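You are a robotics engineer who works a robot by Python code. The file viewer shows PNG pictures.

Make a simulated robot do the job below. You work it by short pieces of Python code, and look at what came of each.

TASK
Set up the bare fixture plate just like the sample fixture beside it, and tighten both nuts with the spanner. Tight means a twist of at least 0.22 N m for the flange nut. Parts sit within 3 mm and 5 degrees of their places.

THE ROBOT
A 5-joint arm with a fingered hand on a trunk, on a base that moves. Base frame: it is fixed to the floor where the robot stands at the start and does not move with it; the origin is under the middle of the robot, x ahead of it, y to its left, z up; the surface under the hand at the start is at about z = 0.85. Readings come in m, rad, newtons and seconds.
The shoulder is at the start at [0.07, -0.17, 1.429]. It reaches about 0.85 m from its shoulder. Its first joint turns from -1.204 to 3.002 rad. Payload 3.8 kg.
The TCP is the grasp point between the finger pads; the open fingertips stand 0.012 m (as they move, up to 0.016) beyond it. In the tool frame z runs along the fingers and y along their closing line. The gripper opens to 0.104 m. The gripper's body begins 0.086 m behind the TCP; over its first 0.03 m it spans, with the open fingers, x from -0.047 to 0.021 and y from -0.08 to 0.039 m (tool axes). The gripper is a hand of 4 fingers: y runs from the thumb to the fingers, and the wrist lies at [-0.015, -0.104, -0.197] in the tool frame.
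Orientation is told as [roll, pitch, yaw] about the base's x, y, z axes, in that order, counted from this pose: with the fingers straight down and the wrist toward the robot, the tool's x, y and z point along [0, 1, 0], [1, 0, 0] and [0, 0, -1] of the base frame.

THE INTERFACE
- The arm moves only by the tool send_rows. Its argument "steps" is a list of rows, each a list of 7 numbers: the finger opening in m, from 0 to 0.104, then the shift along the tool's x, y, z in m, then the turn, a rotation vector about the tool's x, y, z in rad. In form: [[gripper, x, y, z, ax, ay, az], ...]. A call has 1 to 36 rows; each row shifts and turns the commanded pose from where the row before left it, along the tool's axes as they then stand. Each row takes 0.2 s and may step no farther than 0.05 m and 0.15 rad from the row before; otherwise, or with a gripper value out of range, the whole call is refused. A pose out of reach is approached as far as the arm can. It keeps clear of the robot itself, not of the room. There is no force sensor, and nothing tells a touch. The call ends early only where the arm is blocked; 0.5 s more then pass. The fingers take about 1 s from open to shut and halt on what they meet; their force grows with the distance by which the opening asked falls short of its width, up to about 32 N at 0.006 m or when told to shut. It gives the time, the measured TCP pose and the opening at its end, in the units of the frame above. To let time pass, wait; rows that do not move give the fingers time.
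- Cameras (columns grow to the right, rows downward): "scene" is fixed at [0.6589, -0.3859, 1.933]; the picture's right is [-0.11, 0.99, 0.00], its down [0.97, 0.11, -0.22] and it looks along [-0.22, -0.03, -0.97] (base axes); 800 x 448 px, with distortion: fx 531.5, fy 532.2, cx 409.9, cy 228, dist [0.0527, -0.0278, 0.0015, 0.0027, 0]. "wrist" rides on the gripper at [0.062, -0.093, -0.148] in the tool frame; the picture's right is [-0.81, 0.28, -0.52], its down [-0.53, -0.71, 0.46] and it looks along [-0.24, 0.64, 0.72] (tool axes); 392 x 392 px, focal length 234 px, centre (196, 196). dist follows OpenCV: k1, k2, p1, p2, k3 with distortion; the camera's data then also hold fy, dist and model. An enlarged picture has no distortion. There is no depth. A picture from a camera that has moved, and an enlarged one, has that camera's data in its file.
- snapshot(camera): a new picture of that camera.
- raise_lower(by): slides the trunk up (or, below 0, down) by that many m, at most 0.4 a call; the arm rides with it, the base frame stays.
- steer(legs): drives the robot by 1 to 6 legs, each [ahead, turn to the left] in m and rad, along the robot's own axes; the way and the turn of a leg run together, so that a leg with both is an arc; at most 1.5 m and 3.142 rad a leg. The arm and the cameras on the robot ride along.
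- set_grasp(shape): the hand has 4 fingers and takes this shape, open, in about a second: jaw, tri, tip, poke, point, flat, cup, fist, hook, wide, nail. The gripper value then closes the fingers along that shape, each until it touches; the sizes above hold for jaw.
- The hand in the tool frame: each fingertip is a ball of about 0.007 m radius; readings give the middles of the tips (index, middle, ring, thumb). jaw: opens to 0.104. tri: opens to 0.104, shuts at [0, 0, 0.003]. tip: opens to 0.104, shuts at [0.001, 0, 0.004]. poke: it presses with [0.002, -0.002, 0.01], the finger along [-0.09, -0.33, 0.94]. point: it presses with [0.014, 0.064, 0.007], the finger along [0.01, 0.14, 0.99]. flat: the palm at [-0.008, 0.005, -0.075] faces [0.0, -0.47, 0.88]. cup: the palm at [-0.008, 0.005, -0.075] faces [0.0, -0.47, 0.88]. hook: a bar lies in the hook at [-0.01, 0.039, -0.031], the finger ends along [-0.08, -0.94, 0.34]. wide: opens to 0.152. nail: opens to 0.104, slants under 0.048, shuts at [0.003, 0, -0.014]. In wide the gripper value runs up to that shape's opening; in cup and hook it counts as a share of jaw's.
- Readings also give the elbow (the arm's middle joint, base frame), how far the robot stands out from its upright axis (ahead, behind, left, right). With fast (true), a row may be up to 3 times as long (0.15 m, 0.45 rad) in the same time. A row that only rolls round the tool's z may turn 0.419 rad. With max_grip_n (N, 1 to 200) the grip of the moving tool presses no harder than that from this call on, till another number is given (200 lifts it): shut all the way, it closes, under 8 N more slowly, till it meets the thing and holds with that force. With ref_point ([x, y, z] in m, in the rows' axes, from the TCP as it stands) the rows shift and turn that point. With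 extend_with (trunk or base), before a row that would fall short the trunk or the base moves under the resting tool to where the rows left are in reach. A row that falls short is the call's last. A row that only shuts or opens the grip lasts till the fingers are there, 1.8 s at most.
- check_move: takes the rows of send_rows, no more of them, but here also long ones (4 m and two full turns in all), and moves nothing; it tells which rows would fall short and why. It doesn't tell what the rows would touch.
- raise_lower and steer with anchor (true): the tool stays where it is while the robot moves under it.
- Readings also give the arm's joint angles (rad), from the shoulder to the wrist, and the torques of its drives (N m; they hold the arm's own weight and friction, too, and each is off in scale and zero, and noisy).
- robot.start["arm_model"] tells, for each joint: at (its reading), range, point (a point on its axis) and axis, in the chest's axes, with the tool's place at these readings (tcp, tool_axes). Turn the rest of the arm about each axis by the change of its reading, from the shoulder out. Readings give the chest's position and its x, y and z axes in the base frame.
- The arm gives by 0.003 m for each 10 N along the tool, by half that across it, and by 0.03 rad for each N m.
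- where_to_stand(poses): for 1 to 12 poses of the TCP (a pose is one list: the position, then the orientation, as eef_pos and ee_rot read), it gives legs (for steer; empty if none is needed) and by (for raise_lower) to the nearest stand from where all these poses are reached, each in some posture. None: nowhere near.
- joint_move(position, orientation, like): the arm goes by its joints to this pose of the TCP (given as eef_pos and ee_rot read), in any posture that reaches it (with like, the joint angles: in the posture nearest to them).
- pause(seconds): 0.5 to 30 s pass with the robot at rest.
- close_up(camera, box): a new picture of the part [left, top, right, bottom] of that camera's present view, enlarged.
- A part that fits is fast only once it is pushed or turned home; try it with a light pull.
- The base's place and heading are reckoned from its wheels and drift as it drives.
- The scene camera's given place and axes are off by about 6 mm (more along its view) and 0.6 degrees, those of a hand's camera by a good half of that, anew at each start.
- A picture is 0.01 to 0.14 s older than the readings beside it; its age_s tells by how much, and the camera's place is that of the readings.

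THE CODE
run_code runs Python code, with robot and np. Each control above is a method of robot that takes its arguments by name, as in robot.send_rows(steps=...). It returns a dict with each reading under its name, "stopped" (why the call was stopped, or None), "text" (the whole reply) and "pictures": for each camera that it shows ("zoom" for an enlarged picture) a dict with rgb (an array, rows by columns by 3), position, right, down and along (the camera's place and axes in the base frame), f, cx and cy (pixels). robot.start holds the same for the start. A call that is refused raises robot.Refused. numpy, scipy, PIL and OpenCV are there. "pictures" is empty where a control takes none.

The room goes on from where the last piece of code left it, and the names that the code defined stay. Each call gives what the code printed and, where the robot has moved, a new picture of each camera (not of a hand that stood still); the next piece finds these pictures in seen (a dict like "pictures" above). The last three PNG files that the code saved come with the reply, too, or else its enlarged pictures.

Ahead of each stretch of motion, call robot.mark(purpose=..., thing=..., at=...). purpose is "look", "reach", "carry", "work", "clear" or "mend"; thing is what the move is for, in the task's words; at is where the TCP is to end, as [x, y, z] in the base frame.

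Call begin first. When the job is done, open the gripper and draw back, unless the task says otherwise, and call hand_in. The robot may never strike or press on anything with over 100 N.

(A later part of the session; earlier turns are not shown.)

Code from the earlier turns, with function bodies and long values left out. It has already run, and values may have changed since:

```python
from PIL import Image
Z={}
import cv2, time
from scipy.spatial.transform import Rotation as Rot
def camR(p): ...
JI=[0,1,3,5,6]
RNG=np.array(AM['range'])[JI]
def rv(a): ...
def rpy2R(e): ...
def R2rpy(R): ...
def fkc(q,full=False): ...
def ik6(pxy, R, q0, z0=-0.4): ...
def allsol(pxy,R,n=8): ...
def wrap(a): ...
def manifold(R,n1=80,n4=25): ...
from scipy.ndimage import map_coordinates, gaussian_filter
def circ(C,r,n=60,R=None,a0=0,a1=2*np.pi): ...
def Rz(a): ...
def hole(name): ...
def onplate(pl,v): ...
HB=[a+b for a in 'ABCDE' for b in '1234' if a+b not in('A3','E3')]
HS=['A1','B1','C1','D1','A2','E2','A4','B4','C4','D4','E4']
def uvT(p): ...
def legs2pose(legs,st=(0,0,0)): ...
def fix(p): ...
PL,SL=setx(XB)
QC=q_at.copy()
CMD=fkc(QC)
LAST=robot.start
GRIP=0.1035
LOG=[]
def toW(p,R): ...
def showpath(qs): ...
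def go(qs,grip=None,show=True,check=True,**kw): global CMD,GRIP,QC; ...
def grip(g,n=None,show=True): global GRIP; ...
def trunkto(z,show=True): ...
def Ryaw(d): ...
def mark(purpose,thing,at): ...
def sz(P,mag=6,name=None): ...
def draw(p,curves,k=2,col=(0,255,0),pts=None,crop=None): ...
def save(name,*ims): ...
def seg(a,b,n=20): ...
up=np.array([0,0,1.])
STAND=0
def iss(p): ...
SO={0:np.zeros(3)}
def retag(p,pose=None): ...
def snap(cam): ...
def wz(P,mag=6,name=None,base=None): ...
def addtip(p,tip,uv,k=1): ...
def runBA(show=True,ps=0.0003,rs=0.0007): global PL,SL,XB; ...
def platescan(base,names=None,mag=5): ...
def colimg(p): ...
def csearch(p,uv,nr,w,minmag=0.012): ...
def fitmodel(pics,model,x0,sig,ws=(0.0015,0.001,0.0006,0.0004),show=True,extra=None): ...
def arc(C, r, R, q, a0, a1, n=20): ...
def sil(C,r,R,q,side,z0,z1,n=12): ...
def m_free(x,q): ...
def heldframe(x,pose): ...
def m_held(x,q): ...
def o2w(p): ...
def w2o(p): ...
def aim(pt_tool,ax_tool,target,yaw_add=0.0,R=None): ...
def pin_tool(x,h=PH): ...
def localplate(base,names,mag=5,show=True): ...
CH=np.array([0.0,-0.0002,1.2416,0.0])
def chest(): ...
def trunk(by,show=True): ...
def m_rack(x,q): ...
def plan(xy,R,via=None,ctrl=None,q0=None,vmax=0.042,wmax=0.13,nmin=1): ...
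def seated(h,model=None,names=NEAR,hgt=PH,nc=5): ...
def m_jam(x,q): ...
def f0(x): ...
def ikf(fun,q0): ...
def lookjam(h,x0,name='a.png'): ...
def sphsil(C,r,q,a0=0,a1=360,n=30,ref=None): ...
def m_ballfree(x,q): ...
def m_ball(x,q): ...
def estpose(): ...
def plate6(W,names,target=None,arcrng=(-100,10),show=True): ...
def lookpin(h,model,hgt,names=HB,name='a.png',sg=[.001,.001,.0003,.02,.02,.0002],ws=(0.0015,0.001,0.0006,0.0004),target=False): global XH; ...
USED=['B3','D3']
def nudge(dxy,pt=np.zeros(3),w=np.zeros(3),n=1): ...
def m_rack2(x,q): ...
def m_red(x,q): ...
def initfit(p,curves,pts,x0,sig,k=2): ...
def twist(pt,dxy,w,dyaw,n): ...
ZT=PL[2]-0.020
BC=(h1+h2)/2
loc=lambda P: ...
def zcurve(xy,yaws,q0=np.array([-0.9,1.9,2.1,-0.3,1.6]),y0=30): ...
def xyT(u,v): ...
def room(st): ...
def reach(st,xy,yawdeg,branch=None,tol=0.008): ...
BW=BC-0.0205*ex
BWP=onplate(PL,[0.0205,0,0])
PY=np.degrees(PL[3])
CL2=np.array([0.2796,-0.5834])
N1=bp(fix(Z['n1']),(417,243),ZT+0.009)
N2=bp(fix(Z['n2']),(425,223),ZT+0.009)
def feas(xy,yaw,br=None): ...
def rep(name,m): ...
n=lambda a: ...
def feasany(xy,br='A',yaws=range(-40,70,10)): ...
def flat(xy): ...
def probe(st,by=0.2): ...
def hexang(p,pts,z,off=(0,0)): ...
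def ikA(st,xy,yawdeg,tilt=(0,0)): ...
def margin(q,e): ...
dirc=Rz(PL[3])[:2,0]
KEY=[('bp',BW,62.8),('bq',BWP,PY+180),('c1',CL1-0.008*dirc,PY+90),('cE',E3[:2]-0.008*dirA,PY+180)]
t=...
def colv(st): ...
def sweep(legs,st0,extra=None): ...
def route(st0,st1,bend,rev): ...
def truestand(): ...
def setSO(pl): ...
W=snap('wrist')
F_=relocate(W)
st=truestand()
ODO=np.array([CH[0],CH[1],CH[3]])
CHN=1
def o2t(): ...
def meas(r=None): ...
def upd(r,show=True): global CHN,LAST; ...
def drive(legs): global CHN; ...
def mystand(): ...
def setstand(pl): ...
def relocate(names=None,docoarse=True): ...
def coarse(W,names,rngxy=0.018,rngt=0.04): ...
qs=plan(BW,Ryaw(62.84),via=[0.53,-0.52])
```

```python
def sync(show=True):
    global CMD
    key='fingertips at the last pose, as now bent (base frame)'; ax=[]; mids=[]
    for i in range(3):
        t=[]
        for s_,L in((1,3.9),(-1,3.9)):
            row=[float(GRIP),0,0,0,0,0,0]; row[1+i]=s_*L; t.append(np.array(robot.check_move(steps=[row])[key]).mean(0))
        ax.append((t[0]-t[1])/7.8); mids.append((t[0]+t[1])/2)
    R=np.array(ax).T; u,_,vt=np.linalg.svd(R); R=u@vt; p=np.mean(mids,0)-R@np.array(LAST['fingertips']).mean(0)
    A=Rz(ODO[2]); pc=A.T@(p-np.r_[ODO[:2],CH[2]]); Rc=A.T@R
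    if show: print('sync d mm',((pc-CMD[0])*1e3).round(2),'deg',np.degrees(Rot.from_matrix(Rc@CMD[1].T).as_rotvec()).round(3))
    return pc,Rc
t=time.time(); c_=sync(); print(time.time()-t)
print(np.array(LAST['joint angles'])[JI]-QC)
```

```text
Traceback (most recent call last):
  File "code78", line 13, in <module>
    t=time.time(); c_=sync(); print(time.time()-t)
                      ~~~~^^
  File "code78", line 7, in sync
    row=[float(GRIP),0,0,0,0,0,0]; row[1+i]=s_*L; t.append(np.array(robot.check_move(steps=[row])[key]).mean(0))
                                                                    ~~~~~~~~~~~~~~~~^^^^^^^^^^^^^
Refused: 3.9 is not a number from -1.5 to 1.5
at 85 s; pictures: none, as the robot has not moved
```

```python
def sync(show=True):
    key='fingertips at the last pose, as now bent (base frame)'; ax=[]; mids=[]
    for i in range(3):
        t=[]
        for s_ in(1,-1):
            row=[float(GRIP),0,0,0,0,0,0]; row[1+i]=s_*1.5; t.append(np.array(robot.check_move(steps=[row,row])[key]).mean(0))
        ax.append((t[0]-t[1])/6); mids.append((t[0]+t[1])/2)
    R=np.array(ax).T; u,_,vt=np.linalg.svd(R); R=u@vt; p=np.mean(mids,0)-R@np.array(LAST['fingertips']).mean(0)
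    A=Rz(ODO[2]); pc=A.T@(p-np.r_[ODO[:2],CH[2]]); Rc=A.T@R
    if show: print('sync d mm',((pc-CMD[0])*1e3).round(2),'deg',np.degrees(Rot.from_matrix(Rc@CMD[1].T).as_rotvec()).round(3),np.linalg.norm(ax,axis=1))
    return pc,Rc
t=time.time(); c_=sync(); print(time.time()-t)
print(np.array(LAST['joint angles'])[JI]-QC)
Image.fromarray(np.zeros((8,8,3),np.uint8)).save('a.png')
```

```text
sync d mm [0.34 1.   0.56] deg [ 0.069 -0.253 -0.163] [1. 1. 1.]
5.771941900253296
[ 0.0029  0.0083  0.0068 -0.0089  0.012 ]
at 85 s; pictures: scene, wrist, a.png
```

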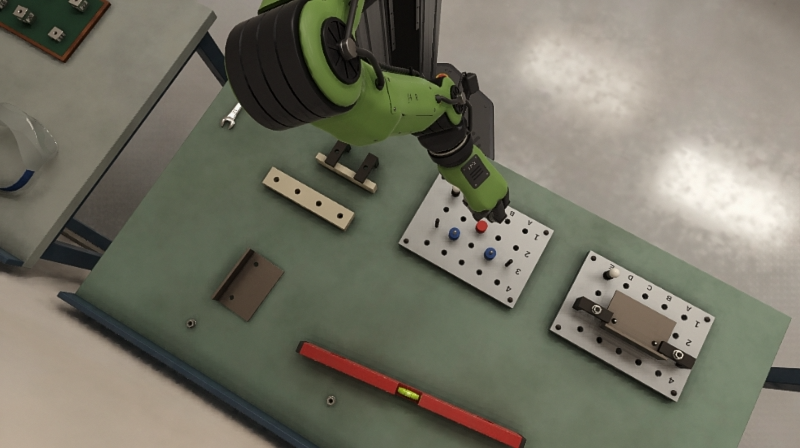

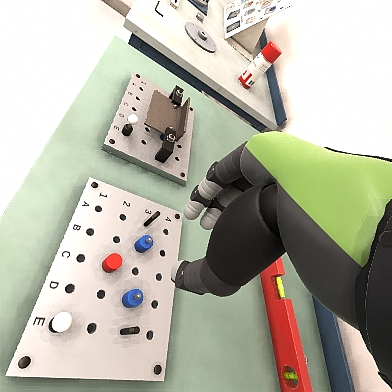

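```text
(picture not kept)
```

```python
CMD=c_
go(qs)
BD=dict(w0=-0.018,w1=-0.023,h=0.030,xf=0.0555,L=0.06,t=0.006,rh=0.0052)
def brk_curves(C,R,which):
    w0,w1,h,xf,L,t=[BD[k] for k in('w0','w1','h','xf','L','t')]
    T=lambda a,b,n=16:C+seg(np.array(a,float),np.array(b,float),n)[1:-1]@R.T
    d={'wo':T([w1,-L,h],[w1,L,h],40),'wi':T([w0,-L,h],[w0,L,h],40),'wb':T([w1,-L,-t],[w1,L,-t],40),'front':T([xf,-L,0],[xf,L,0],40),
       'e+':T([w0,L,0],[xf,L,0],30),'e-':T([w0,-L,0],[xf,-L,0],30),'eb+':T([w1,L,-t],[xf,L,-t],30),'eb-':T([w1,-L,-t],[xf,-L,-t],30),
       'v+':T([w1,L,-t],[w1,L,h]),'v-':T([w1,-L,-t],[w1,-L,h]),'vi+':T([w0,L,0],[w0,L,h]),'vi-':T([w0,-L,0],[w0,-L,h]),
       'h+':circ(C+R@[0,0.04,0],BD['rh'],20,R),'h-':circ(C+R@[0,-0.04,0],BD['rh'],20,R)}
    return [d[k] for k in which]
ALLB=['wo','wi','wb','front','e+','e-','eb+','v+','v-','vi+','h+','h-']
BR=Rz(np.radians(62.84)); W=snap('wrist'); wbk=wz(BC+0.01*up,2.2,base=W)
sync()
save('a.png',draw(wbk,brk_curves(BC,BR,ALLB)))
```

```text
t 88.7 stop None pos [ 0.5526 -0.7542  0.9426] rpy [ 0.06  0.17 62.91] open 0.0374 err mm [-0.2 -0.6 -0.9] deg [-0.13  0.13  0.06] tq [-1.72 10.57 -2.25  0.24  0.1 ]
sync d mm [0.12 0.69 0.38] deg [-0.021  0.007 -0.002] [1. 1. 1.]
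at 89 s; pictures: scene, wrist, a.png
```

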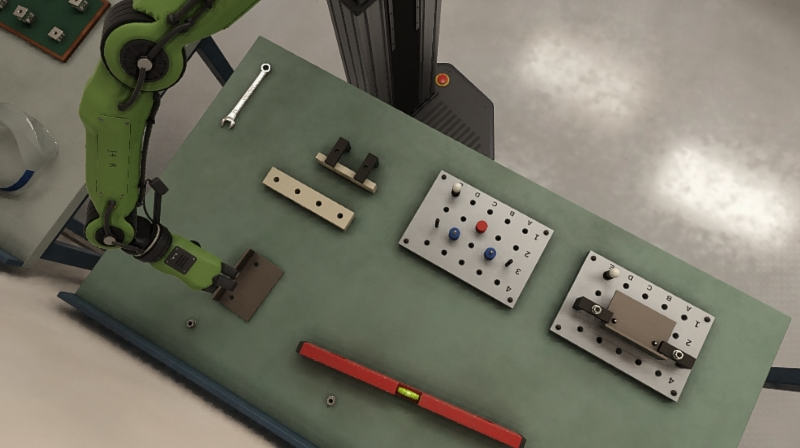

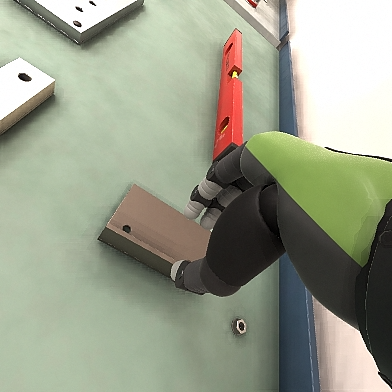

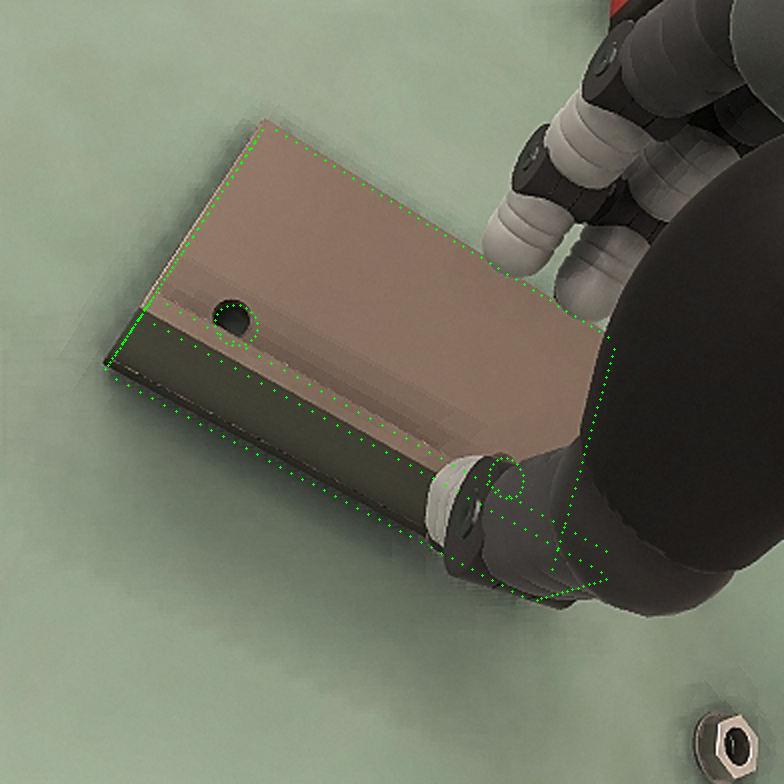

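```python
def m_brdim(x,q):
    BD.update(w0=x[6],w1=x[7],h=x[8],xf=x[9],L=x[10],rh=x[11])
    if 'pose' in q: return brk_curves(np.array([x[0],x[1],ZT+0.006+x[12]]),Rz(x[2]),['wo','wi','wb','front','e+','v+','h+'])
    return brk_curves(np.array([x[3],x[4],ZT+0.006]),Rz(x[5]),['wo','wi','front','e+','e-','h+','h-','vi+','vi-'])
x0=np.r_[BC[0]-0.0005,BC[1]+0.0015,np.radians(62.84),BC[0],BC[1],np.radians(62.84),-0.0195,-0.0245,0.026,0.0555,0.06,0.005,0]
x=fitmodel([wbk,Z['br']],m_brdim,x0,[.002,.002,.01,.001,.001,.005,.002,.002,.003,.001,.001,.0005,.0005],ws=(0.002,0.0015,0.001,0.0006,0.0004)); print(BD); XBR=x
save('a.png',draw(wbk,m_brdim(x,fix(wbk))),draw(Z['br'],m_brdim(x,fix(Z['br'])),k=1))
wn1=wz(N1,6,base=W)
```

```text
fit [ 0.5611 -0.7337  1.0981  0.5625 -0.7349  1.099  -0.0206 -0.0251  0.0253  0.0553  0.0598  0.0045  0.0006] sd [0.0001 0.0001 0.0005 0.     0.     0.0004 0.     0.     0.0001 0.     0.     0.     0.0002] n 419 med 0.1
{'w0': np.float64(-0.020586621941942964), 'w1': np.float64(-0.025055813477812845), 'h': np.float64(0.025255396257441422), 'xf': np.float64(0.05533456737568235), 'L': np.float64(0.059759043868039256), 't': 0.006, 'rh': np.float64(0.004525265886388074)}
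at 89 s; pictures: a.png
```

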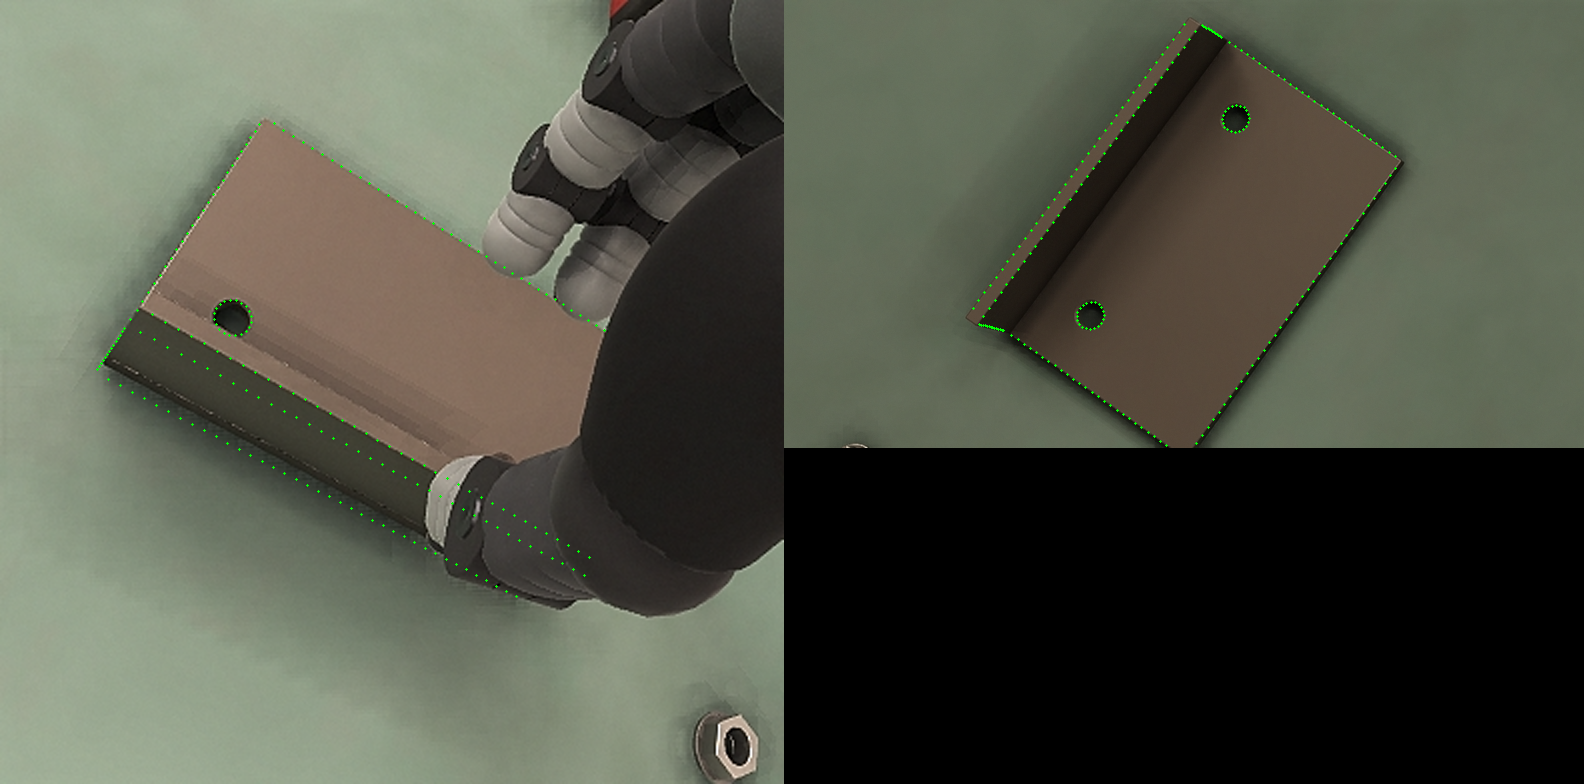

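```python
def m_brdim(x,q):
    BD.update(w0=x[6],w1=x[7],h=x[8],xf=x[9],L=x[10],rh=x[11],t=x[13])
    if 'pose' in q: return brk_curves(np.array([x[0],x[1],ZT+0.006+x[12]]),Rz(x[2]),['wo','wb','front','e+','v+','h+'])
    return brk_curves(np.array([x[3],x[4],ZT+0.006]),Rz(x[5]),['wo','wi','front','e+','e-','h+','h-','vi+','vi-'])
x0=np.r_[XBR[:6],-0.0183,-0.0232,0.030,0.0553,0.0598,0.0045,0,0.005]
x=fitmodel([wbk,Z['br']],m_brdim,x0,[.002,.002,.01,.001,.001,.005,.002,.002,.003,.001,.001,.0005,.0005,.001],ws=(0.0015,0.001,0.0006,0.0004)); print(BD); XBR=x
save('a.png',draw(wbk,m_brdim(x,fix(wbk))),draw(Z['br'],m_brdim(x,fix(Z['br'])),k=1))
P,R=toW(*CMD); Cw=np.array([x[0],x[1],0])+Rz(x[2])@[(x[6]+x[7])/2,0,0]; print('wall centre in tool',R.T@(np.r_[Cw[:2],P[2]]-P))
```

```text
fit [ 0.5614 -0.7331  1.0974  0.5624 -0.7349  1.0982 -0.0187 -0.0231  0.0304  0.0553  0.0598  0.0045 -0.0002  0.0057] sd [0.0001 0.0002 0.0005 0.     0.     0.0003 0.     0.     0.0001 0.     0.     0.     0.0003 0.0002] n 410 med 0.05
{'w0': np.float64(-0.01872355804338953), 'w1': np.float64(-0.023125293787299547), 'h': np.float64(0.030378637668069156), 'xf': np.float64(0.055346459832232096), 'L': np.float64(0.05975360732258176), 't': np.float64(0.005683353410756005), 'rh': np.float64(0.004511204581004335)}
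wall centre in tool [ 0.0017  0.0012 -0.    ]
at 89 s; pictures: a.png
```

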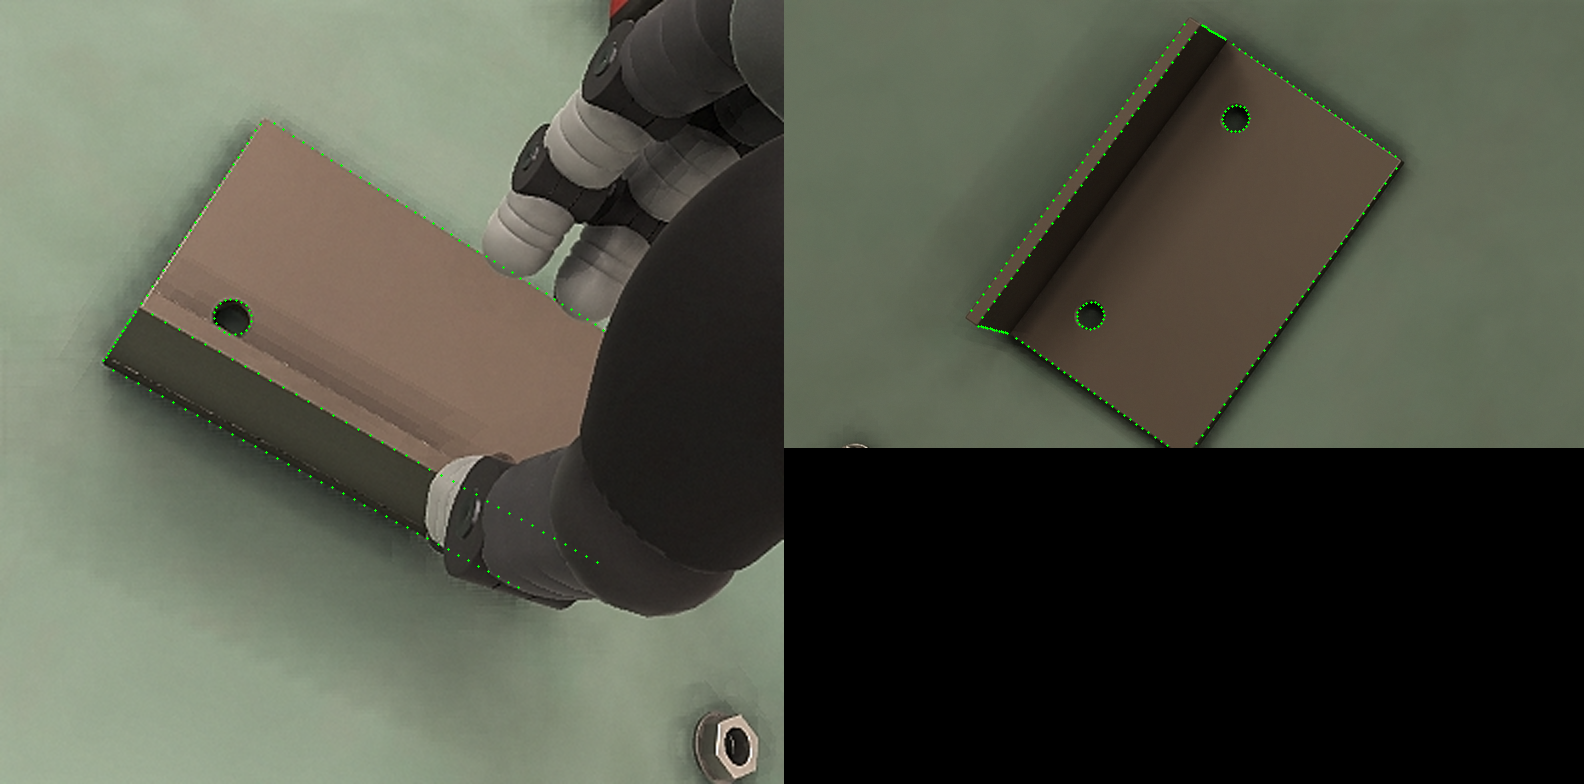

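```python
trunkto(0.873); r=grip(0.0,200)
mark('carry','angle bracket',[BWP[0],BWP[1],PL[2]+0.0306+0.017])
qs=plan(BWP,Ryaw(PY+180),via=[0.545,-0.50]); showpath(qs)
```

```text
t 90.1 stop None pos [ 0.553  -0.7533  0.8728] rpy [ 0.17  0.17 63.02] open 0.0374 err mm [ 0.2  0.2 -0.2] deg [-0.07  0.23  0.18] tq [-1.55  9.56 -2.26  0.24  0.04]
t 92.4 stop None pos [ 0.5525 -0.7541  0.8717] rpy [ 0.23  0.11 63.02] open 0.0043 err mm [-0.3 -0.6 -1.3] deg [0.   0.26 0.18] tq [-1.03 10.29 -2.66  0.31  0.01]
   tips [[0.0078, 0.0084, 0.0034], [-0.0092, 0.0088, 0.0025], [-0.0249, -0.0065, -0.0566], [-0.0001, -0.0056, 0.0027]]
   [ 0.554 -0.743  0.873] [-0.   0.  64.7] [-0.98  1.28  0.81  0.92  1.09]
   [ 0.556 -0.724  0.874] [-0.   0.  67.9] [-0.99  1.31  0.86  0.9   1.07]
   [ 0.558 -0.698  0.876] [-0.  -0.  72.3] [-1.01  1.36  0.92  0.88  1.05]
   [ 0.559 -0.668  0.881] [-0.  -0.  77.8] [-1.03  1.41  1.    0.86  1.02]
   [ 0.559 -0.633  0.887] [-0.  0. 84.] [-1.04  1.48  1.07  0.84  0.99]
   [ 0.558 -0.596  0.896] [-0.   0.  90.9] [-1.05  1.56  1.14  0.82  0.96]
   [ 0.554 -0.558  0.906] [-0.   0.  98.3] [-1.06  1.65  1.21  0.82  0.94]
   [ 0.549 -0.519  0.919] [ -0.    0.  105.9] [-1.07  1.74  1.28  0.82  0.91]
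   [ 0.541 -0.481  0.933] [ -0.    0.  113.6] [-1.06  1.84  1.33  0.83  0.89]
   [ 0.531 -0.445  0.949] [ -0.    0.  121.3] [-1.06  1.94  1.39  0.84  0.87]
   [ 0.52  -0.412  0.966] [ -0.    0.  128.6] [-1.04  2.04  1.43  0.86  0.85]
   [ 0.507 -0.382  0.986] [ -0.    0.  135.5] [-1.02  2.13  1.48  0.88  0.84]
   [ 0.494 -0.355  1.007] [ -0.    0.  141.8] [-0.98  2.21  1.52  0.91  0.83]
   [ 0.482 -0.333  1.031] [ -0.    0.  147.2] [-0.94  2.29  1.55  0.94  0.83]
   [ 0.472 -0.315  1.057] [ -0.    0.  151.6] [-0.89  2.35  1.58  0.98  0.83]
   [ 0.463 -0.303  1.082] [ -0.    0.  154.8] [-0.84  2.4   1.6   1.02  0.84]
   [ 0.458 -0.296  1.102] [ -0.    0.  156.7] [-0.8   2.43  1.6   1.06  0.85]
at 92 s; pictures: scene, wrist
```

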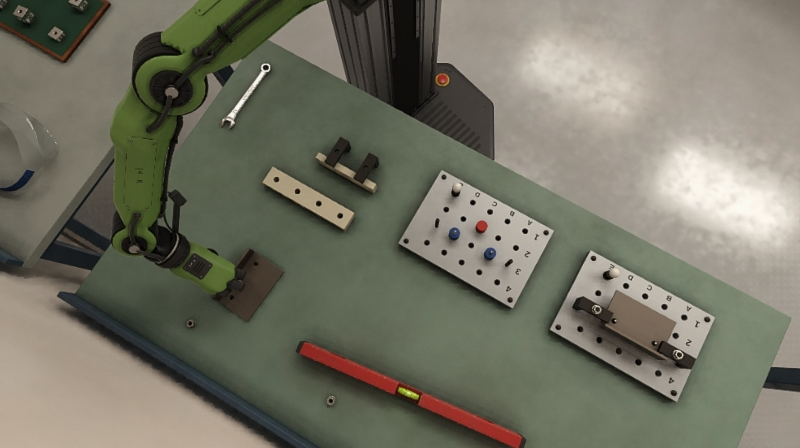

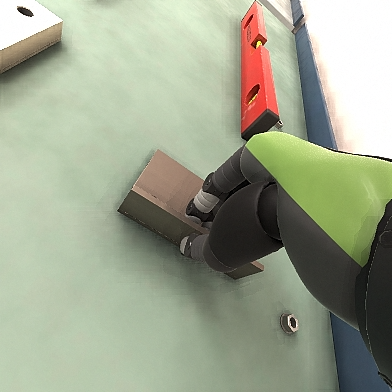

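```python
r=trunk(0.03); print(r['fingertips'])
RB0=np.array([[0,1,0],[1,0,0],[0,0,-1.]])   # bracket axes in the tool frame (x_b = tool y, y_b = tool x)
def brkframe(x,pose):
    P,R=pose; Rb=rv(x[3:6])@RB0; G=np.array([-0.0209,0,0.0137])   # pinch point in the bracket
    return P+R@(x[:3]-Rb@G),R@Rb
def m_brk(x,q):
    C,R=brkframe(x,q['pose']); c=brk_curves(C,R,['wo','wb','front','e+','v+','vi-','v-'])
    return [c[0][22:],c[1][24:],c[2][22:],c[3],c[4],c[0][:4]]
W=snap('wrist'); wh=wz(toW(*CMD)[0]+toW(*CMD)[1]@[0.01,0.012,0.01],2.3,base=W)
x0=np.array([0.0017,0.0012,0.0035,0,0,0])
save('a.png',draw(wh,m_brk(x0,fix(wh))))
```

```text
t 93.4 stop None pos [ 0.5519 -0.7534  0.9011] rpy [ 0.23  0.17 63.07] open 0.0026 err mm [-0.9  0.1 -1.9] deg [-0.05  0.28  0.23] tq [-1.19 11.64 -3.23  0.89  0.19]
[[0.0081, 0.0114, 0.0039], [-0.0078, 0.0099, 0.004], [-0.0259, -0.0047, -0.065], [0.0013, -0.003, 0.0009]]
at 93 s; pictures: scene, wrist, a.png
```

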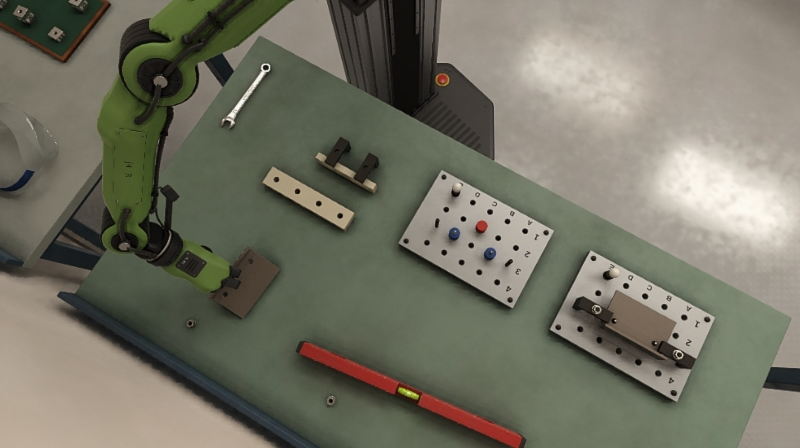

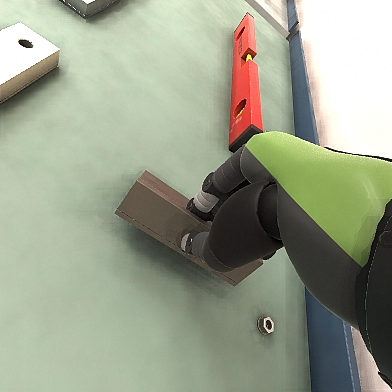

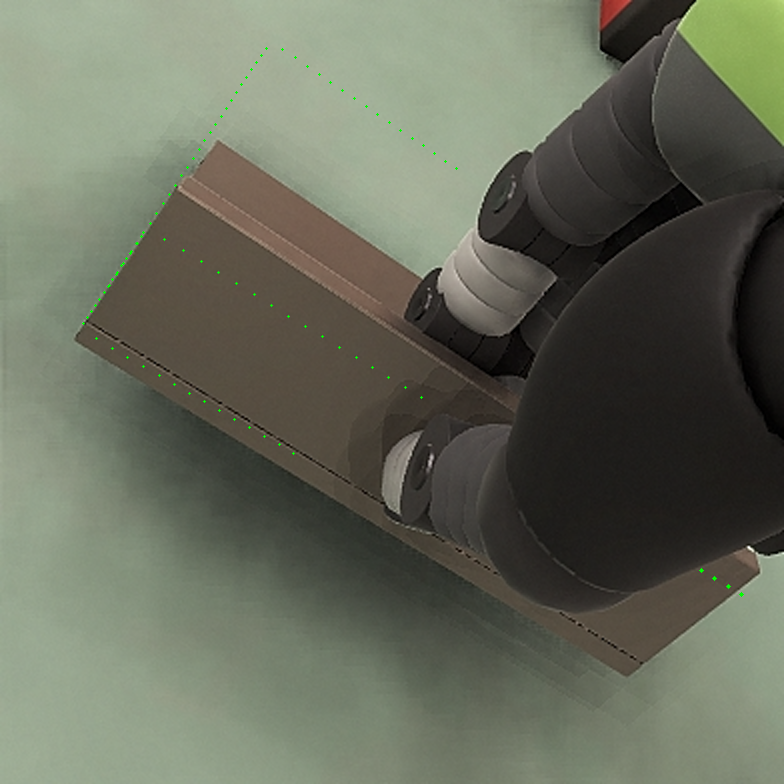

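```python
def brk_pts(x,q):
    C,R=brkframe(x,q['pose']); w1,h,xf,L,t=[BD[k] for k in('w1','h','xf','L','t')]
    return [(C+R@np.array(v))[None] for v in([w1,L,h],[w1,L,-t],[xf,L,0],[w1,-L,h],[w1,-L,-t])]
x=initfit(wh,brk_pts,[(0,(178,187)),(1,(76,338)),(2,(218,141)),(3,(759,570)),(4,(628,676))],[0.0017,0.003,0.0035,0.35,0,0],[.003,.003,.003,.3,.1,.1]); XK=x
print(np.degrees(x[3:]))
C,R=brkframe(x,wh['pose']); print('front bottom edge z-ZT',[(C+R@[BD['xf'],s_*0.06,-0.0057])[2]-ZT for s_ in(1,-1)],'rear',[(C+R@[BD['w1'],s_*0.06,-0.0057])[2]-ZT for s_ in(1,-1)])
save('a.png',draw(wh,m_brk(x,fix(wh)))); print(LAST['joint torques'],LOG[-2]['joint torques'],LOG[-4]['joint torques'])
```

```text
init [ 0.0012  0.0032  0.0035  0.3897 -0.0009  0.0309] 2.03
[22.3277 -0.0496  1.7728]
front bottom edge z-ZT [np.float64(0.0018758663382373308), np.float64(0.0022223650365793546)] rear [np.float64(0.03190850209728924), np.float64(0.03225500079563137)]
[-1.19, 11.64, 0.06, -3.23, -0.07, 0.89, 0.19] [-1.03, 10.29, 0.09, -2.66, -0.04, 0.31, 0.01] [-1.72, 10.57, 0.18, -2.25, -0.06, 0.24, 0.1]
at 93 s; pictures: a.png
```

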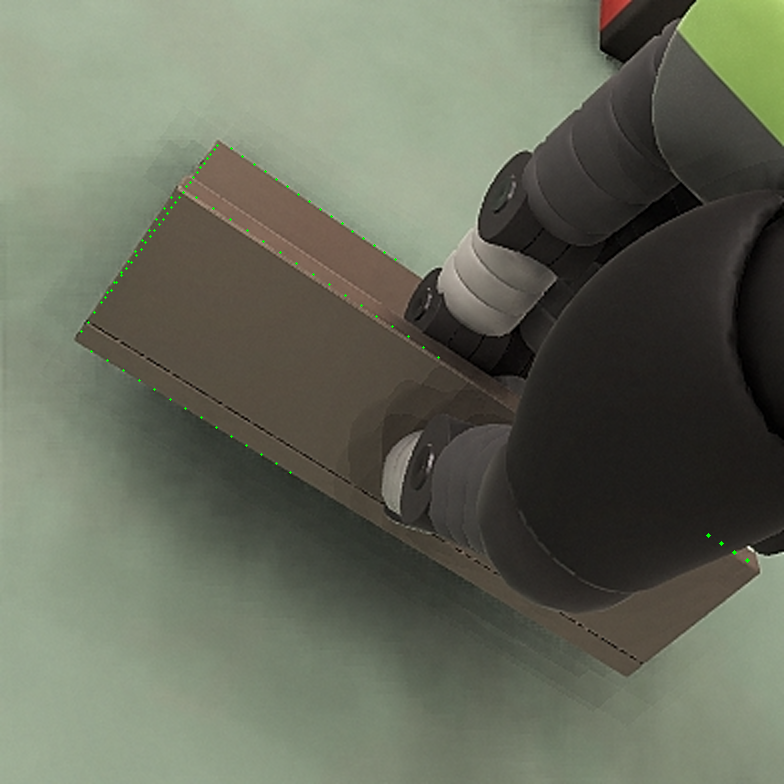

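```python
p,R,pts,axs=fkc(QC,True); com=p+R@[0,0.022,0.025]
J=np.array([np.cross(axs[i],com-pts[i])[2] for i in range(5)]); print('lever',J)
t0=np.mean([np.array(LOG[i]['joint torques'])[JI] for i in(-2,-3,-4)],0); print('dtau',np.array(LAST['joint torques'])[JI]-t0,(np.array(LAST['joint torques'])[JI]-t0)/J)
def iksols(st,xy,R,n=10):
    p=Rz(-st[2])[:2,:2]@(np.array(xy[:2])-np.array(st[:2])); return allsol(p,Rz(-st[2])@R,n)
for tl in(0,-10,-22,-28):
    R=Ryaw(PY+180)@rv([np.radians(tl),0,0]); print(tl,(R@[0,0,1]).round(2),[(q.round(2).tolist(),round(z,3)) for q,z in iksols(mystand(),BWP,R)])
for tl in (-22,-28):
  for yr in (60,75,90,105):
    M=manifold(Ryaw(yr)@rv([np.radians(tl),0,0]),90,30)
    m=(M[:,7]>-0.56)&(M[:,7]<-0.10)&(M[:,0]>RNG[0,0]+0.04)&(M[:,1]<RNG[1,1]-0.05)&(M[:,2]>0.25)&(np.abs(M[:,3])<1.9)&(np.abs(M[:,4])<2.9)
    print(tl,yr,m.sum(),M[m][:,5:].min(0) if m.sum() else '',M[m][:,5:].max(0) if m.sum() else '')
```

```text
lever [ 0.0978  0.2783 -0.087   0.0683  0.0091]
dtau [ 0.2433  1.5    -0.84    0.6267  0.14  ] [ 2.4868  5.3895  9.652   9.1711 15.4685]
0 [ 0.  0. -1.] [([-0.8, 2.43, 1.6, 1.06, 0.85], np.float64(-0.233)), ([-0.43, 2.51, 1.47, 1.49, 1.1], np.float64(-0.032))]
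-10 [-0.16  0.07 -0.98] []
-22 [-0.34  0.15 -0.93] []
-28 [-0.43  0.19 -0.88] []
-22 60 868 [ 0.1062 -0.6059 -0.4574] [ 0.489  -0.1334 -0.1011]
-22 75 647 [ 0.2016 -0.5805 -0.4188] [ 0.4498 -0.1214 -0.1004]
-22 90 493 [ 0.1913 -0.5325 -0.3883] [ 0.4151 -0.1188 -0.1   ]
-22 105 367 [ 0.1735 -0.4848 -0.3614] [ 0.3935 -0.1242 -0.1001]
-28 60 853 [ 0.0902 -0.5937 -0.4497] [ 0.4837 -0.1305 -0.1001]
-28 75 619 [ 0.1817 -0.5542 -0.4096] [ 0.4405 -0.1156 -0.1023]
-28 90 444 [ 0.1852 -0.5099 -0.3763] [ 0.4004 -0.1117 -0.1001]
-28 105 343 [ 0.1642 -0.4673 -0.3485] [ 0.372  -0.1172 -0.1006]
at 93 s; pictures: none, as the robot has not moved
```

```python
def brkcorners(x,pose):
    C,R=brkframe(x,pose); return np.array([C+R@[a,b,-0.0057] for a in(BD['w1'],BD['xf']) for b in(0.06,-0.06)])
def tiltR(yaw,tx,ty=0): return Ryaw(yaw)@rv([np.radians(tx),np.radians(ty),0])
for xy,yw in((BW,62.84),((0.556,-0.70),72),((0.555,-0.65),80)):
    qs=plan(xy,tiltR(yw,-23)); print(xy)
    for q in qs:
        P,R=toW(*fkc(q)); print('  ',P.round(3),q.round(2),((brkcorners(XK,(P,R))[:,2]-ZT)*1e3).round(0))
for fw in(0.06,0.08,0.10,0.12,0.14):
    st=legs2pose([[fw,0]],mystand())
    print(fw,uvT(st).round(3),round(colv(st),3),[(t_,[(q.round(2).tolist(),round(float(z),3)) for q,z in iksols(st,BWP,tiltR(PY+180,t_),8) if z<-0.1]) for t_ in(-23,-30)])
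```

```text
[ 0.5528 -0.7536  0.8558]
   [ 0.553 -0.754  0.905] [-0.93  1.24  0.73  0.98  1.07] [34. 35.  8.  8.]
   [ 0.553 -0.754  0.911] [-0.85  1.19  0.64  1.1   1.04] [39. 40. 20. 21.]
   [ 0.553 -0.754  0.922] [-0.76  1.14  0.51  1.24  1.  ] [51. 50. 40. 40.]
   [ 0.553 -0.754  0.936] [-0.67  1.11  0.39  1.38  0.99] [65. 65. 62. 62.]
   [ 0.553 -0.754  0.946] [-0.63  1.1   0.32  1.46  0.99] [75. 75. 76. 75.]
(0.556, -0.7)
   [ 0.553 -0.747  0.906] [-0.94  1.25  0.75  0.98  1.07] [35. 35.  9.  9.]
   [ 0.554 -0.734  0.912] [-0.87  1.22  0.7   1.08  1.02] [42. 41. 23. 22.]
   [ 0.555 -0.719  0.924] [-0.8   1.19  0.64  1.2   0.98] [53. 52. 42. 41.]
   [ 0.556 -0.707  0.936] [-0.73  1.17  0.58  1.31  0.95] [65. 64. 62. 61.]
   [ 0.556 -0.7    0.943] [-0.7   1.16  0.55  1.37  0.94] [72. 71. 73. 72.]
(0.555, -0.65)
   [ 0.553 -0.741  0.906] [-0.95  1.26  0.77  0.97  1.07] [35. 35.  9.  9.]
   [ 0.554 -0.716  0.913] [-0.89  1.24  0.76  1.06  1.01] [43. 41. 24. 22.]
   [ 0.554 -0.687  0.926] [-0.83  1.23  0.75  1.16  0.96] [55. 53. 45. 43.]
   [ 0.555 -0.663  0.939] [-0.78  1.23  0.74  1.25  0.93] [69. 68. 66. 65.]
   [ 0.555 -0.65   0.948] [-0.75  1.23  0.74  1.29  0.92] [77. 76. 78. 77.]
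0.06 [-0.372 -0.19 ] -0.081 [(-23, []), (-30, [])]
0.08 [-0.352 -0.184] -0.076 [(-23, [([-0.8, 2.13, 1.62, 1.32, 0.75], -0.236)]), (-30, [])]
0.1 [-0.333 -0.179] -0.07 [(-23, [([-0.91, 2.11, 1.64, 1.25, 0.65], -0.281)]), (-30, [([-0.78, 2.05, 1.62, 1.43, 0.76], -0.224)])]
0.12 [-0.314 -0.174] -0.065 [(-23, [([-1.0, 2.09, 1.66, 1.19, 0.58], -0.313)]), (-30, [([-0.91, 2.03, 1.63, 1.36, 0.64], -0.269)])]
0.14 [-0.294 -0.168] -0.059 [(-23, [([-1.07, 2.07, 1.67, 1.14, 0.51], -0.339)]), (-30, [])]
at 93 s; pictures: none, as the robot has not moved
```

```python
qs=plan((0.556,-0.70),tiltR(72,-23),nmin=8); r=go(qs); print(r['fingertips'])
def lookbrk(name='a.png',ws=(0.003,0.002,0.0012,0.0007,0.0004),sig=[.002,.002,.002,.05,.02,.02]):
    global XK
    W=snap('wrist'); P,R=toW(*CMD); wh=wz(P+R@[0.005,0.006,0.01],2.3,base=W)
    XK=fitmodel([wh],m_brk,XK,sig,ws=ws); C,R=brkframe(XK,wh['pose']); print('in hand deg',np.degrees(XK[3:]).round(2),'normal',R[:,2],'yaw',np.degrees(np.arctan2(R[1,0],R[0,0])).round(2),'C',C)
    save(name,draw(wh,m_brk(XK,fix(wh)))); return C,R,W,wh
def m_brk(x,q):
    C,R=brkframe(x,q['pose']); c=brk_curves(C,R,['wo','wb','front','e+','v+','v-'])
    return [c[0][22:],c[1],c[2][24:],c[3][16:],c[4],c[5]]
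C,R,W,wh=lookbrk()
```

```text
t 95.3 stop None pos [ 0.5564 -0.7005  0.9422] rpy [  0.17 -22.98  71.96] open 0.0032 err mm [ 0.4 -0.5 -0.6] deg [0.03 0.16 0.02] tq [-0.58 14.49 -1.99  1.25  0.19]
[[0.0058, 0.0112, 0.0037], [-0.0088, 0.0089, 0.0031], [-0.0244, -0.0042, -0.0665], [-0.0002, -0.0032, 0.001]]
fit [0.0009 0.0049 0.0071 0.4125 0.0497 0.0556] sd [0.0001 0.0001 0.0002 0.0008 0.0015 0.0013] n 96 med 0.52
in hand deg [23.63  2.85  3.18] normal [ 0.0624 -0.0094  0.998 ] yaw 69.51 C [ 0.564  -0.6732  0.9241]
at 95 s; pictures: scene, wrist, a.png
```

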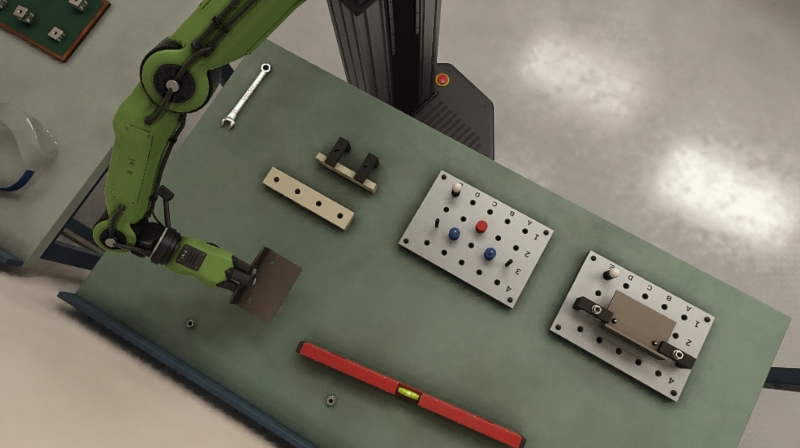

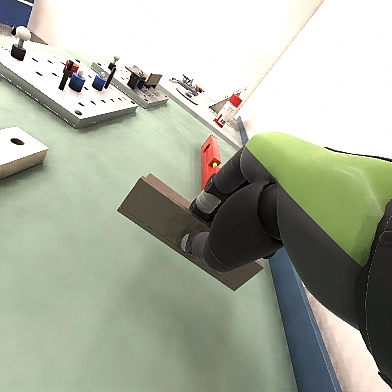

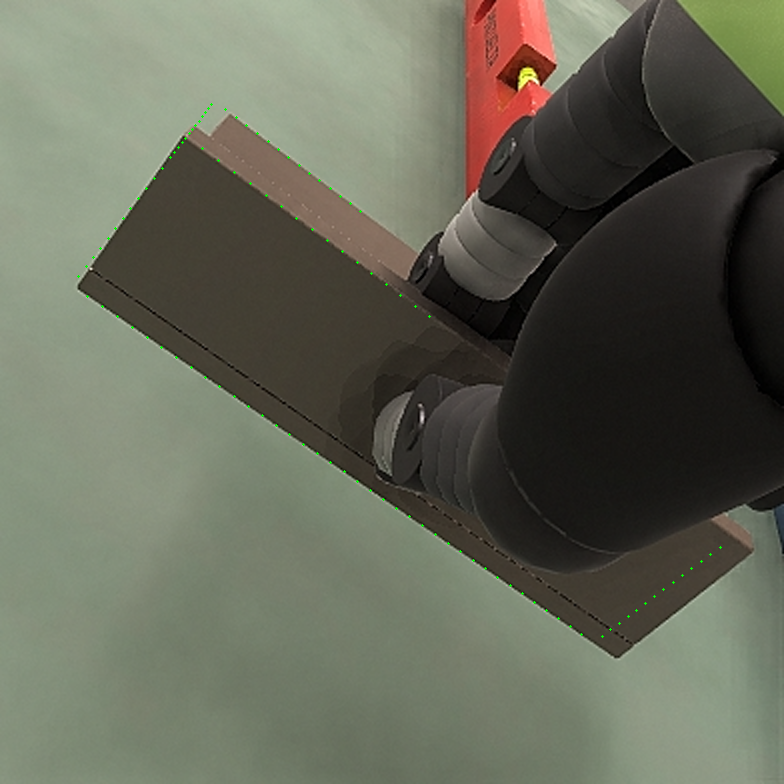

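```python
XK=initfit(wh,brk_pts,[(0,(185,136)),(1,(78,288)),(2,(230,114)),(3,(753,548)),(4,(619,658))],[0.0012,0.003,0.0035,0.4,0,0.03],[.003,.003,.003,.3,.1,.1])
C,R,W,wh=lookbrk(ws=(0.0008,0.0005,0.0004))
```

```text
init [0.0004 0.003  0.0034 0.4175 0.0002 0.0953] 1.53
fit [0.0007 0.0026 0.0027 0.4204 0.0015 0.0964] sd [0.     0.     0.0001 0.0009 0.0011 0.0009] n 109 med 0.53
in hand deg [24.09  0.08  5.52] normal [0.0287 0.0103 0.9995] yaw 66.68 C [ 0.5643 -0.6776  0.9269]
at 95 s; pictures: a.png
```

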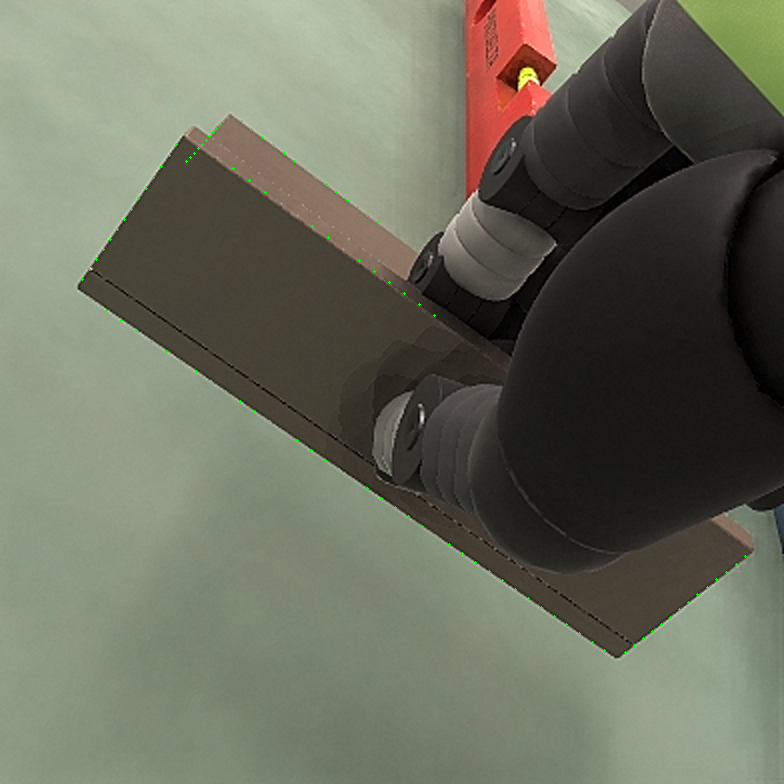

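```python
def brk_target(x,Ct,Rt):
    Rb=rv(x[3:6])@RB0; G=np.array([-0.0209,0,0.0137]); R=Rt@Rb.T; return Ct-R@(x[:3]-Rb@G),R
CT=onplate(PL,[0,0,0.0306]); RT=Rz(PL[3]+np.pi)
Pt,Rt_=brk_target(XK,CT,RT); print(Pt,np.degrees(R2rpy(Rt_)))
best=[]
for fw in(0.08,0.10,0.12,0.14):
    for dh in(0,0.05,0.1,0.15):
        st=legs2pose([[fw,dh]],mystand()); ms=[]
        for dy,dt in((0,0),(5,0),(0,-3),(-3,2)):
            R=Rz(np.radians(dy))@Rt_@rv([np.radians(dt),0,0]); p=Rz(-st[2])[:2,:2]@(Pt[:2]-st[:2])
            q,z,e=ik6(p,Rz(-st[2])@R,np.array([-0.95,2.1,1.65,1.25,0.6])); ms.append((round(float(margin(q,e)),3),round(float(z),3)))
        print(fw,dh,round(colv(st),3),ms)
```

```text
[ 0.4623 -0.2962  0.9156] [ -1.3409 -24.0406 162.5852]
0.08 0 -0.076 [(0.378, -0.21), (0.337, -0.197), (0.407, -0.134), (0.327, -0.24)]
0.08 0.05 -0.073 [(0.226, -0.269), (0.197, -0.265), (0.284, -0.243), (0.209, -0.288)]
0.08 0.1 -0.072 [(0.138, -0.304), (0.104, -0.302), (0.178, -0.284), (0.131, -0.319)]
0.08 0.15 -0.07 [(0.074, -0.33), (0.038, -0.328), (0.106, -0.312), (0.073, -0.343)]
0.1 0 -0.07 [(0.237, -0.266), (0.209, -0.262), (0.297, -0.239), (0.217, -0.285)]
0.1 0.05 -0.069 [(0.138, -0.304), (0.106, -0.302), (0.178, -0.284), (0.131, -0.319)]
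0.1 0.1 -0.067 [(0.069, -0.331), (0.034, -0.33), (0.1, -0.313), (0.068, -0.344)]
0.1 0.15 -0.066 [(0.015, -0.352), (-0.167, -0.344), (0.041, -0.336), (0.018, -0.363)]
0.12 0 -0.065 [(0.142, -0.303), (0.111, -0.301), (0.182, -0.282), (0.134, -0.317)]
0.12 0.05 -0.064 [(0.066, -0.331), (0.032, -0.331), (0.097, -0.314), (0.065, -0.344)]
0.12 0.1 -0.063 [(0.008, -0.353), (-0.209, -0.344), (0.033, -0.337), (0.011, -0.364)]
0.12 0.15 -0.062 [(-0.337, -0.358), (-0.62, -0.346), (-0.141, -0.35), (-0.3, -0.371)]
0.14 0 -0.059 [(0.066, -0.331), (0.033, -0.33), (0.096, -0.313), (0.065, -0.343)]
0.14 0.05 -0.059 [(0.003, -0.354), (-0.232, -0.344), (0.027, -0.338), (0.006, -0.364)]
0.14 0.1 -0.058 [(-0.403, -0.357), (-0.666, -0.346), (-0.217, -0.349), (-0.372, -0.369)]
0.14 0.15 -0.058 [(-0.807, -0.36), (-1.081, -0.348), (-0.613, -0.352), (-0.773, -0.373)]
at 95 s; pictures: none, as the robot has not moved
```

```python
hd=np.array([np.cos(CH[3]),np.sin(CH[3])])
qs=plan(Pt[:2]-0.10*hd,Rt_,via=[0.52,-0.52],vmax=0.035,wmax=0.10)
lo=[brkcorners(XK,toW(*fkc(q)))[:,2].min() for q in qs]; print(np.round(lo,3)); showpath(qs[::3])
assert min(lo)>0.915
r=go(qs); r=drive([[0.10,0.0]]); print(r['fingertips'])
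C,R,W,wh=lookbrk(ws=(0.002,0.0012,0.0007,0.0004))
```

```text
[0.921 0.925 0.931 0.938 0.947 0.956 0.966 0.977 0.988 0.998 1.007 1.016 1.024 1.032 1.039 1.046 1.053 1.06  1.068 1.074 1.078]
   [ 0.556 -0.694  0.945] [ -0.  -23.   73.3] [-0.71  1.17  0.58  1.36  0.94]
   [ 0.555 -0.656  0.961] [ -0.  -23.2  82.3] [-0.76  1.25  0.71  1.36  0.91]
   [ 0.547 -0.597  0.989] [ -0.2 -23.5  96.7] [-0.83  1.39  0.89  1.37  0.86]
   [ 0.525 -0.531  1.02 ] [ -0.4 -23.7 114.2] [-0.89  1.57  1.07  1.39  0.8 ]
   [ 0.49  -0.468  1.046] [ -0.7 -23.9 132.1] [-0.94  1.77  1.26  1.39  0.71]
   [ 0.448 -0.417  1.067] [ -1.  -24.  147.9] [-0.96  1.96  1.42  1.37  0.64]
   [ 0.412 -0.384  1.088] [ -1.3 -24.  159. ] [-0.94  2.1   1.56  1.35  0.6 ]
t 99.9 stop None pos [ 0.3992 -0.3722  1.0982] rpy [ -1.2  -24.12 162.83] open 0.0029 err mm [ 0.2  1.4 -0.9] deg [-0.1   0.11  0.3 ] tq [10.91  6.94 -1.34  1.88  0.11]
t 101.4 stop None pos [ 0.4633 -0.2977  1.0982] rpy [ -1.2  -24.18 162.61] open 0.0032 err mm [ 1.  -1.4 -0.9] deg [-0.08  0.17  0.09] tq [11.23  7.77 -1.1   1.91  0.18]
[[0.0089, 0.0096, 0.0043], [-0.0088, 0.0089, 0.0031], [-0.0244, -0.0042, -0.0665], [0.0007, -0.0037, 0.002]]
fit [ 0.0014  0.004   0.004   0.3923 -0.0228  0.0993] sd [0.0001 0.0001 0.0001 0.0011 0.0018 0.0016] n 89 med 0.86
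in hand deg [22.48 -1.3   5.69] normal [ 0.0211 -0.03    0.9993] yaw 156.36 C [ 0.4377 -0.2876  1.0838]
at 101 s; pictures: scene, wrist, a.png
```

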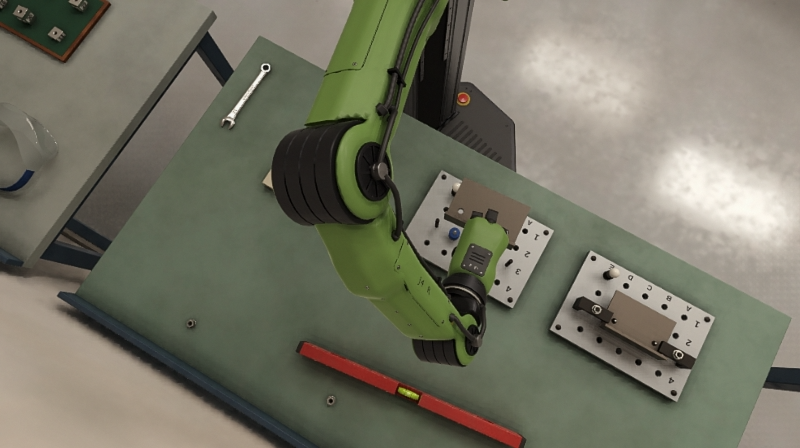

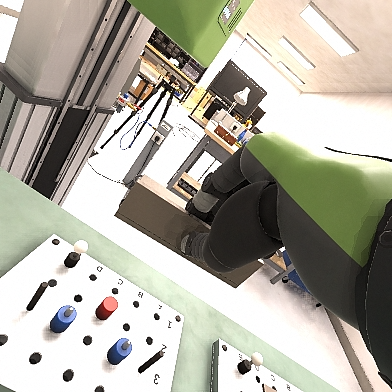

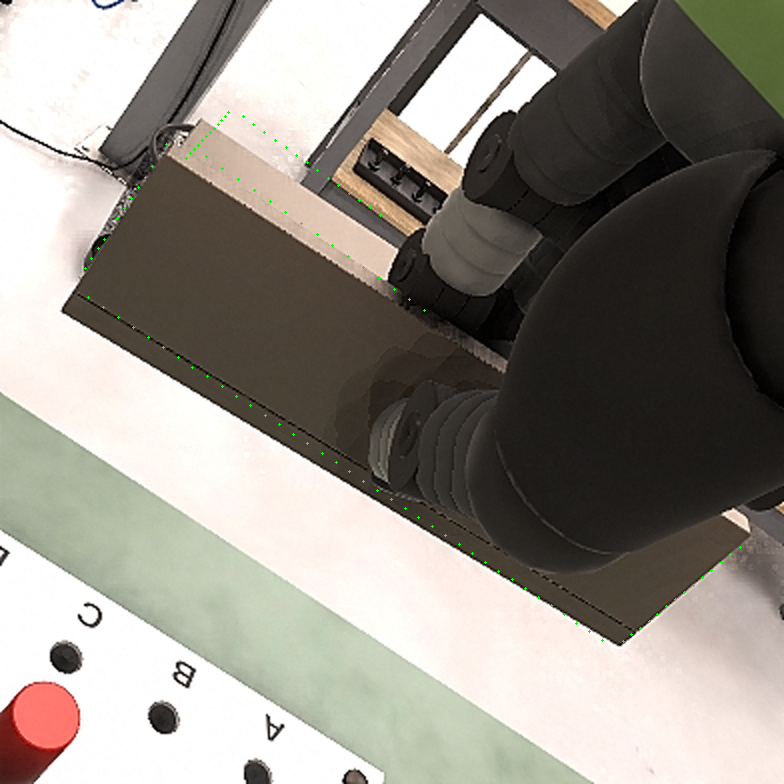

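```python
XK=initfit(wh,brk_pts,[(0,(163,157)),(1,(62,311)),(2,(202,118)),(3,(749,532)),(4,(621,646))],[0.0012,0.003,0.0035,0.4,0,0.03],[.003,.003,.003,.3,.1,.1])
relocate(docoarse=False)
C,R,W,wh=lookbrk(ws=(0.0008,0.0005,0.0004))
sb=sz(C+R@[0.015,0,0],5); save('b.png',draw(sb,brk_curves(C,R,['front','e+','e-','h+','h-','wo']),k=2))
print('C-CT',(C-CT)*1e3, np.degrees(Rot.from_matrix(R@RT.T).as_rotvec()))
```

```text
init [ 0.0006  0.0021  0.004   0.4182 -0.0173  0.0341] 2.02
plate6 mm/mrad [-0.58 -0.11  0.73 -1.14 -0.21 -1.88] ['A1', 'A2', 'B1', 'B2', 'C1', 'C3', 'C4', 'D1', 'D2', 'D4', 'E2'] rms 0.19
plate6 mm/mrad [-0.02  0.01  0.68 -0.75 -0.23 -0.16] ['A1', 'A2', 'B1', 'B2', 'C1', 'C3', 'C4', 'D1', 'D2', 'D4', 'E2'] rms 0.18
true stand [ 0.0054 -0.3662] 50.85783252399404 [-0.3334 -0.1779]
fit [ 0.001   0.0018  0.0033  0.4274 -0.0213  0.0416] sd [0.0001 0.0001 0.0001 0.0008 0.0013 0.0012] n 111 med 0.55
in hand deg [24.49 -1.22  2.38] normal [-0.0149 -0.0278  0.9995] yaw 159.66 C [ 0.4406 -0.2889  1.0828]
C-CT [  1.0582  -1.3242 182.3797] [ 1.572  -0.8931  2.9736]
at 101 s; pictures: a.png, b.png
```

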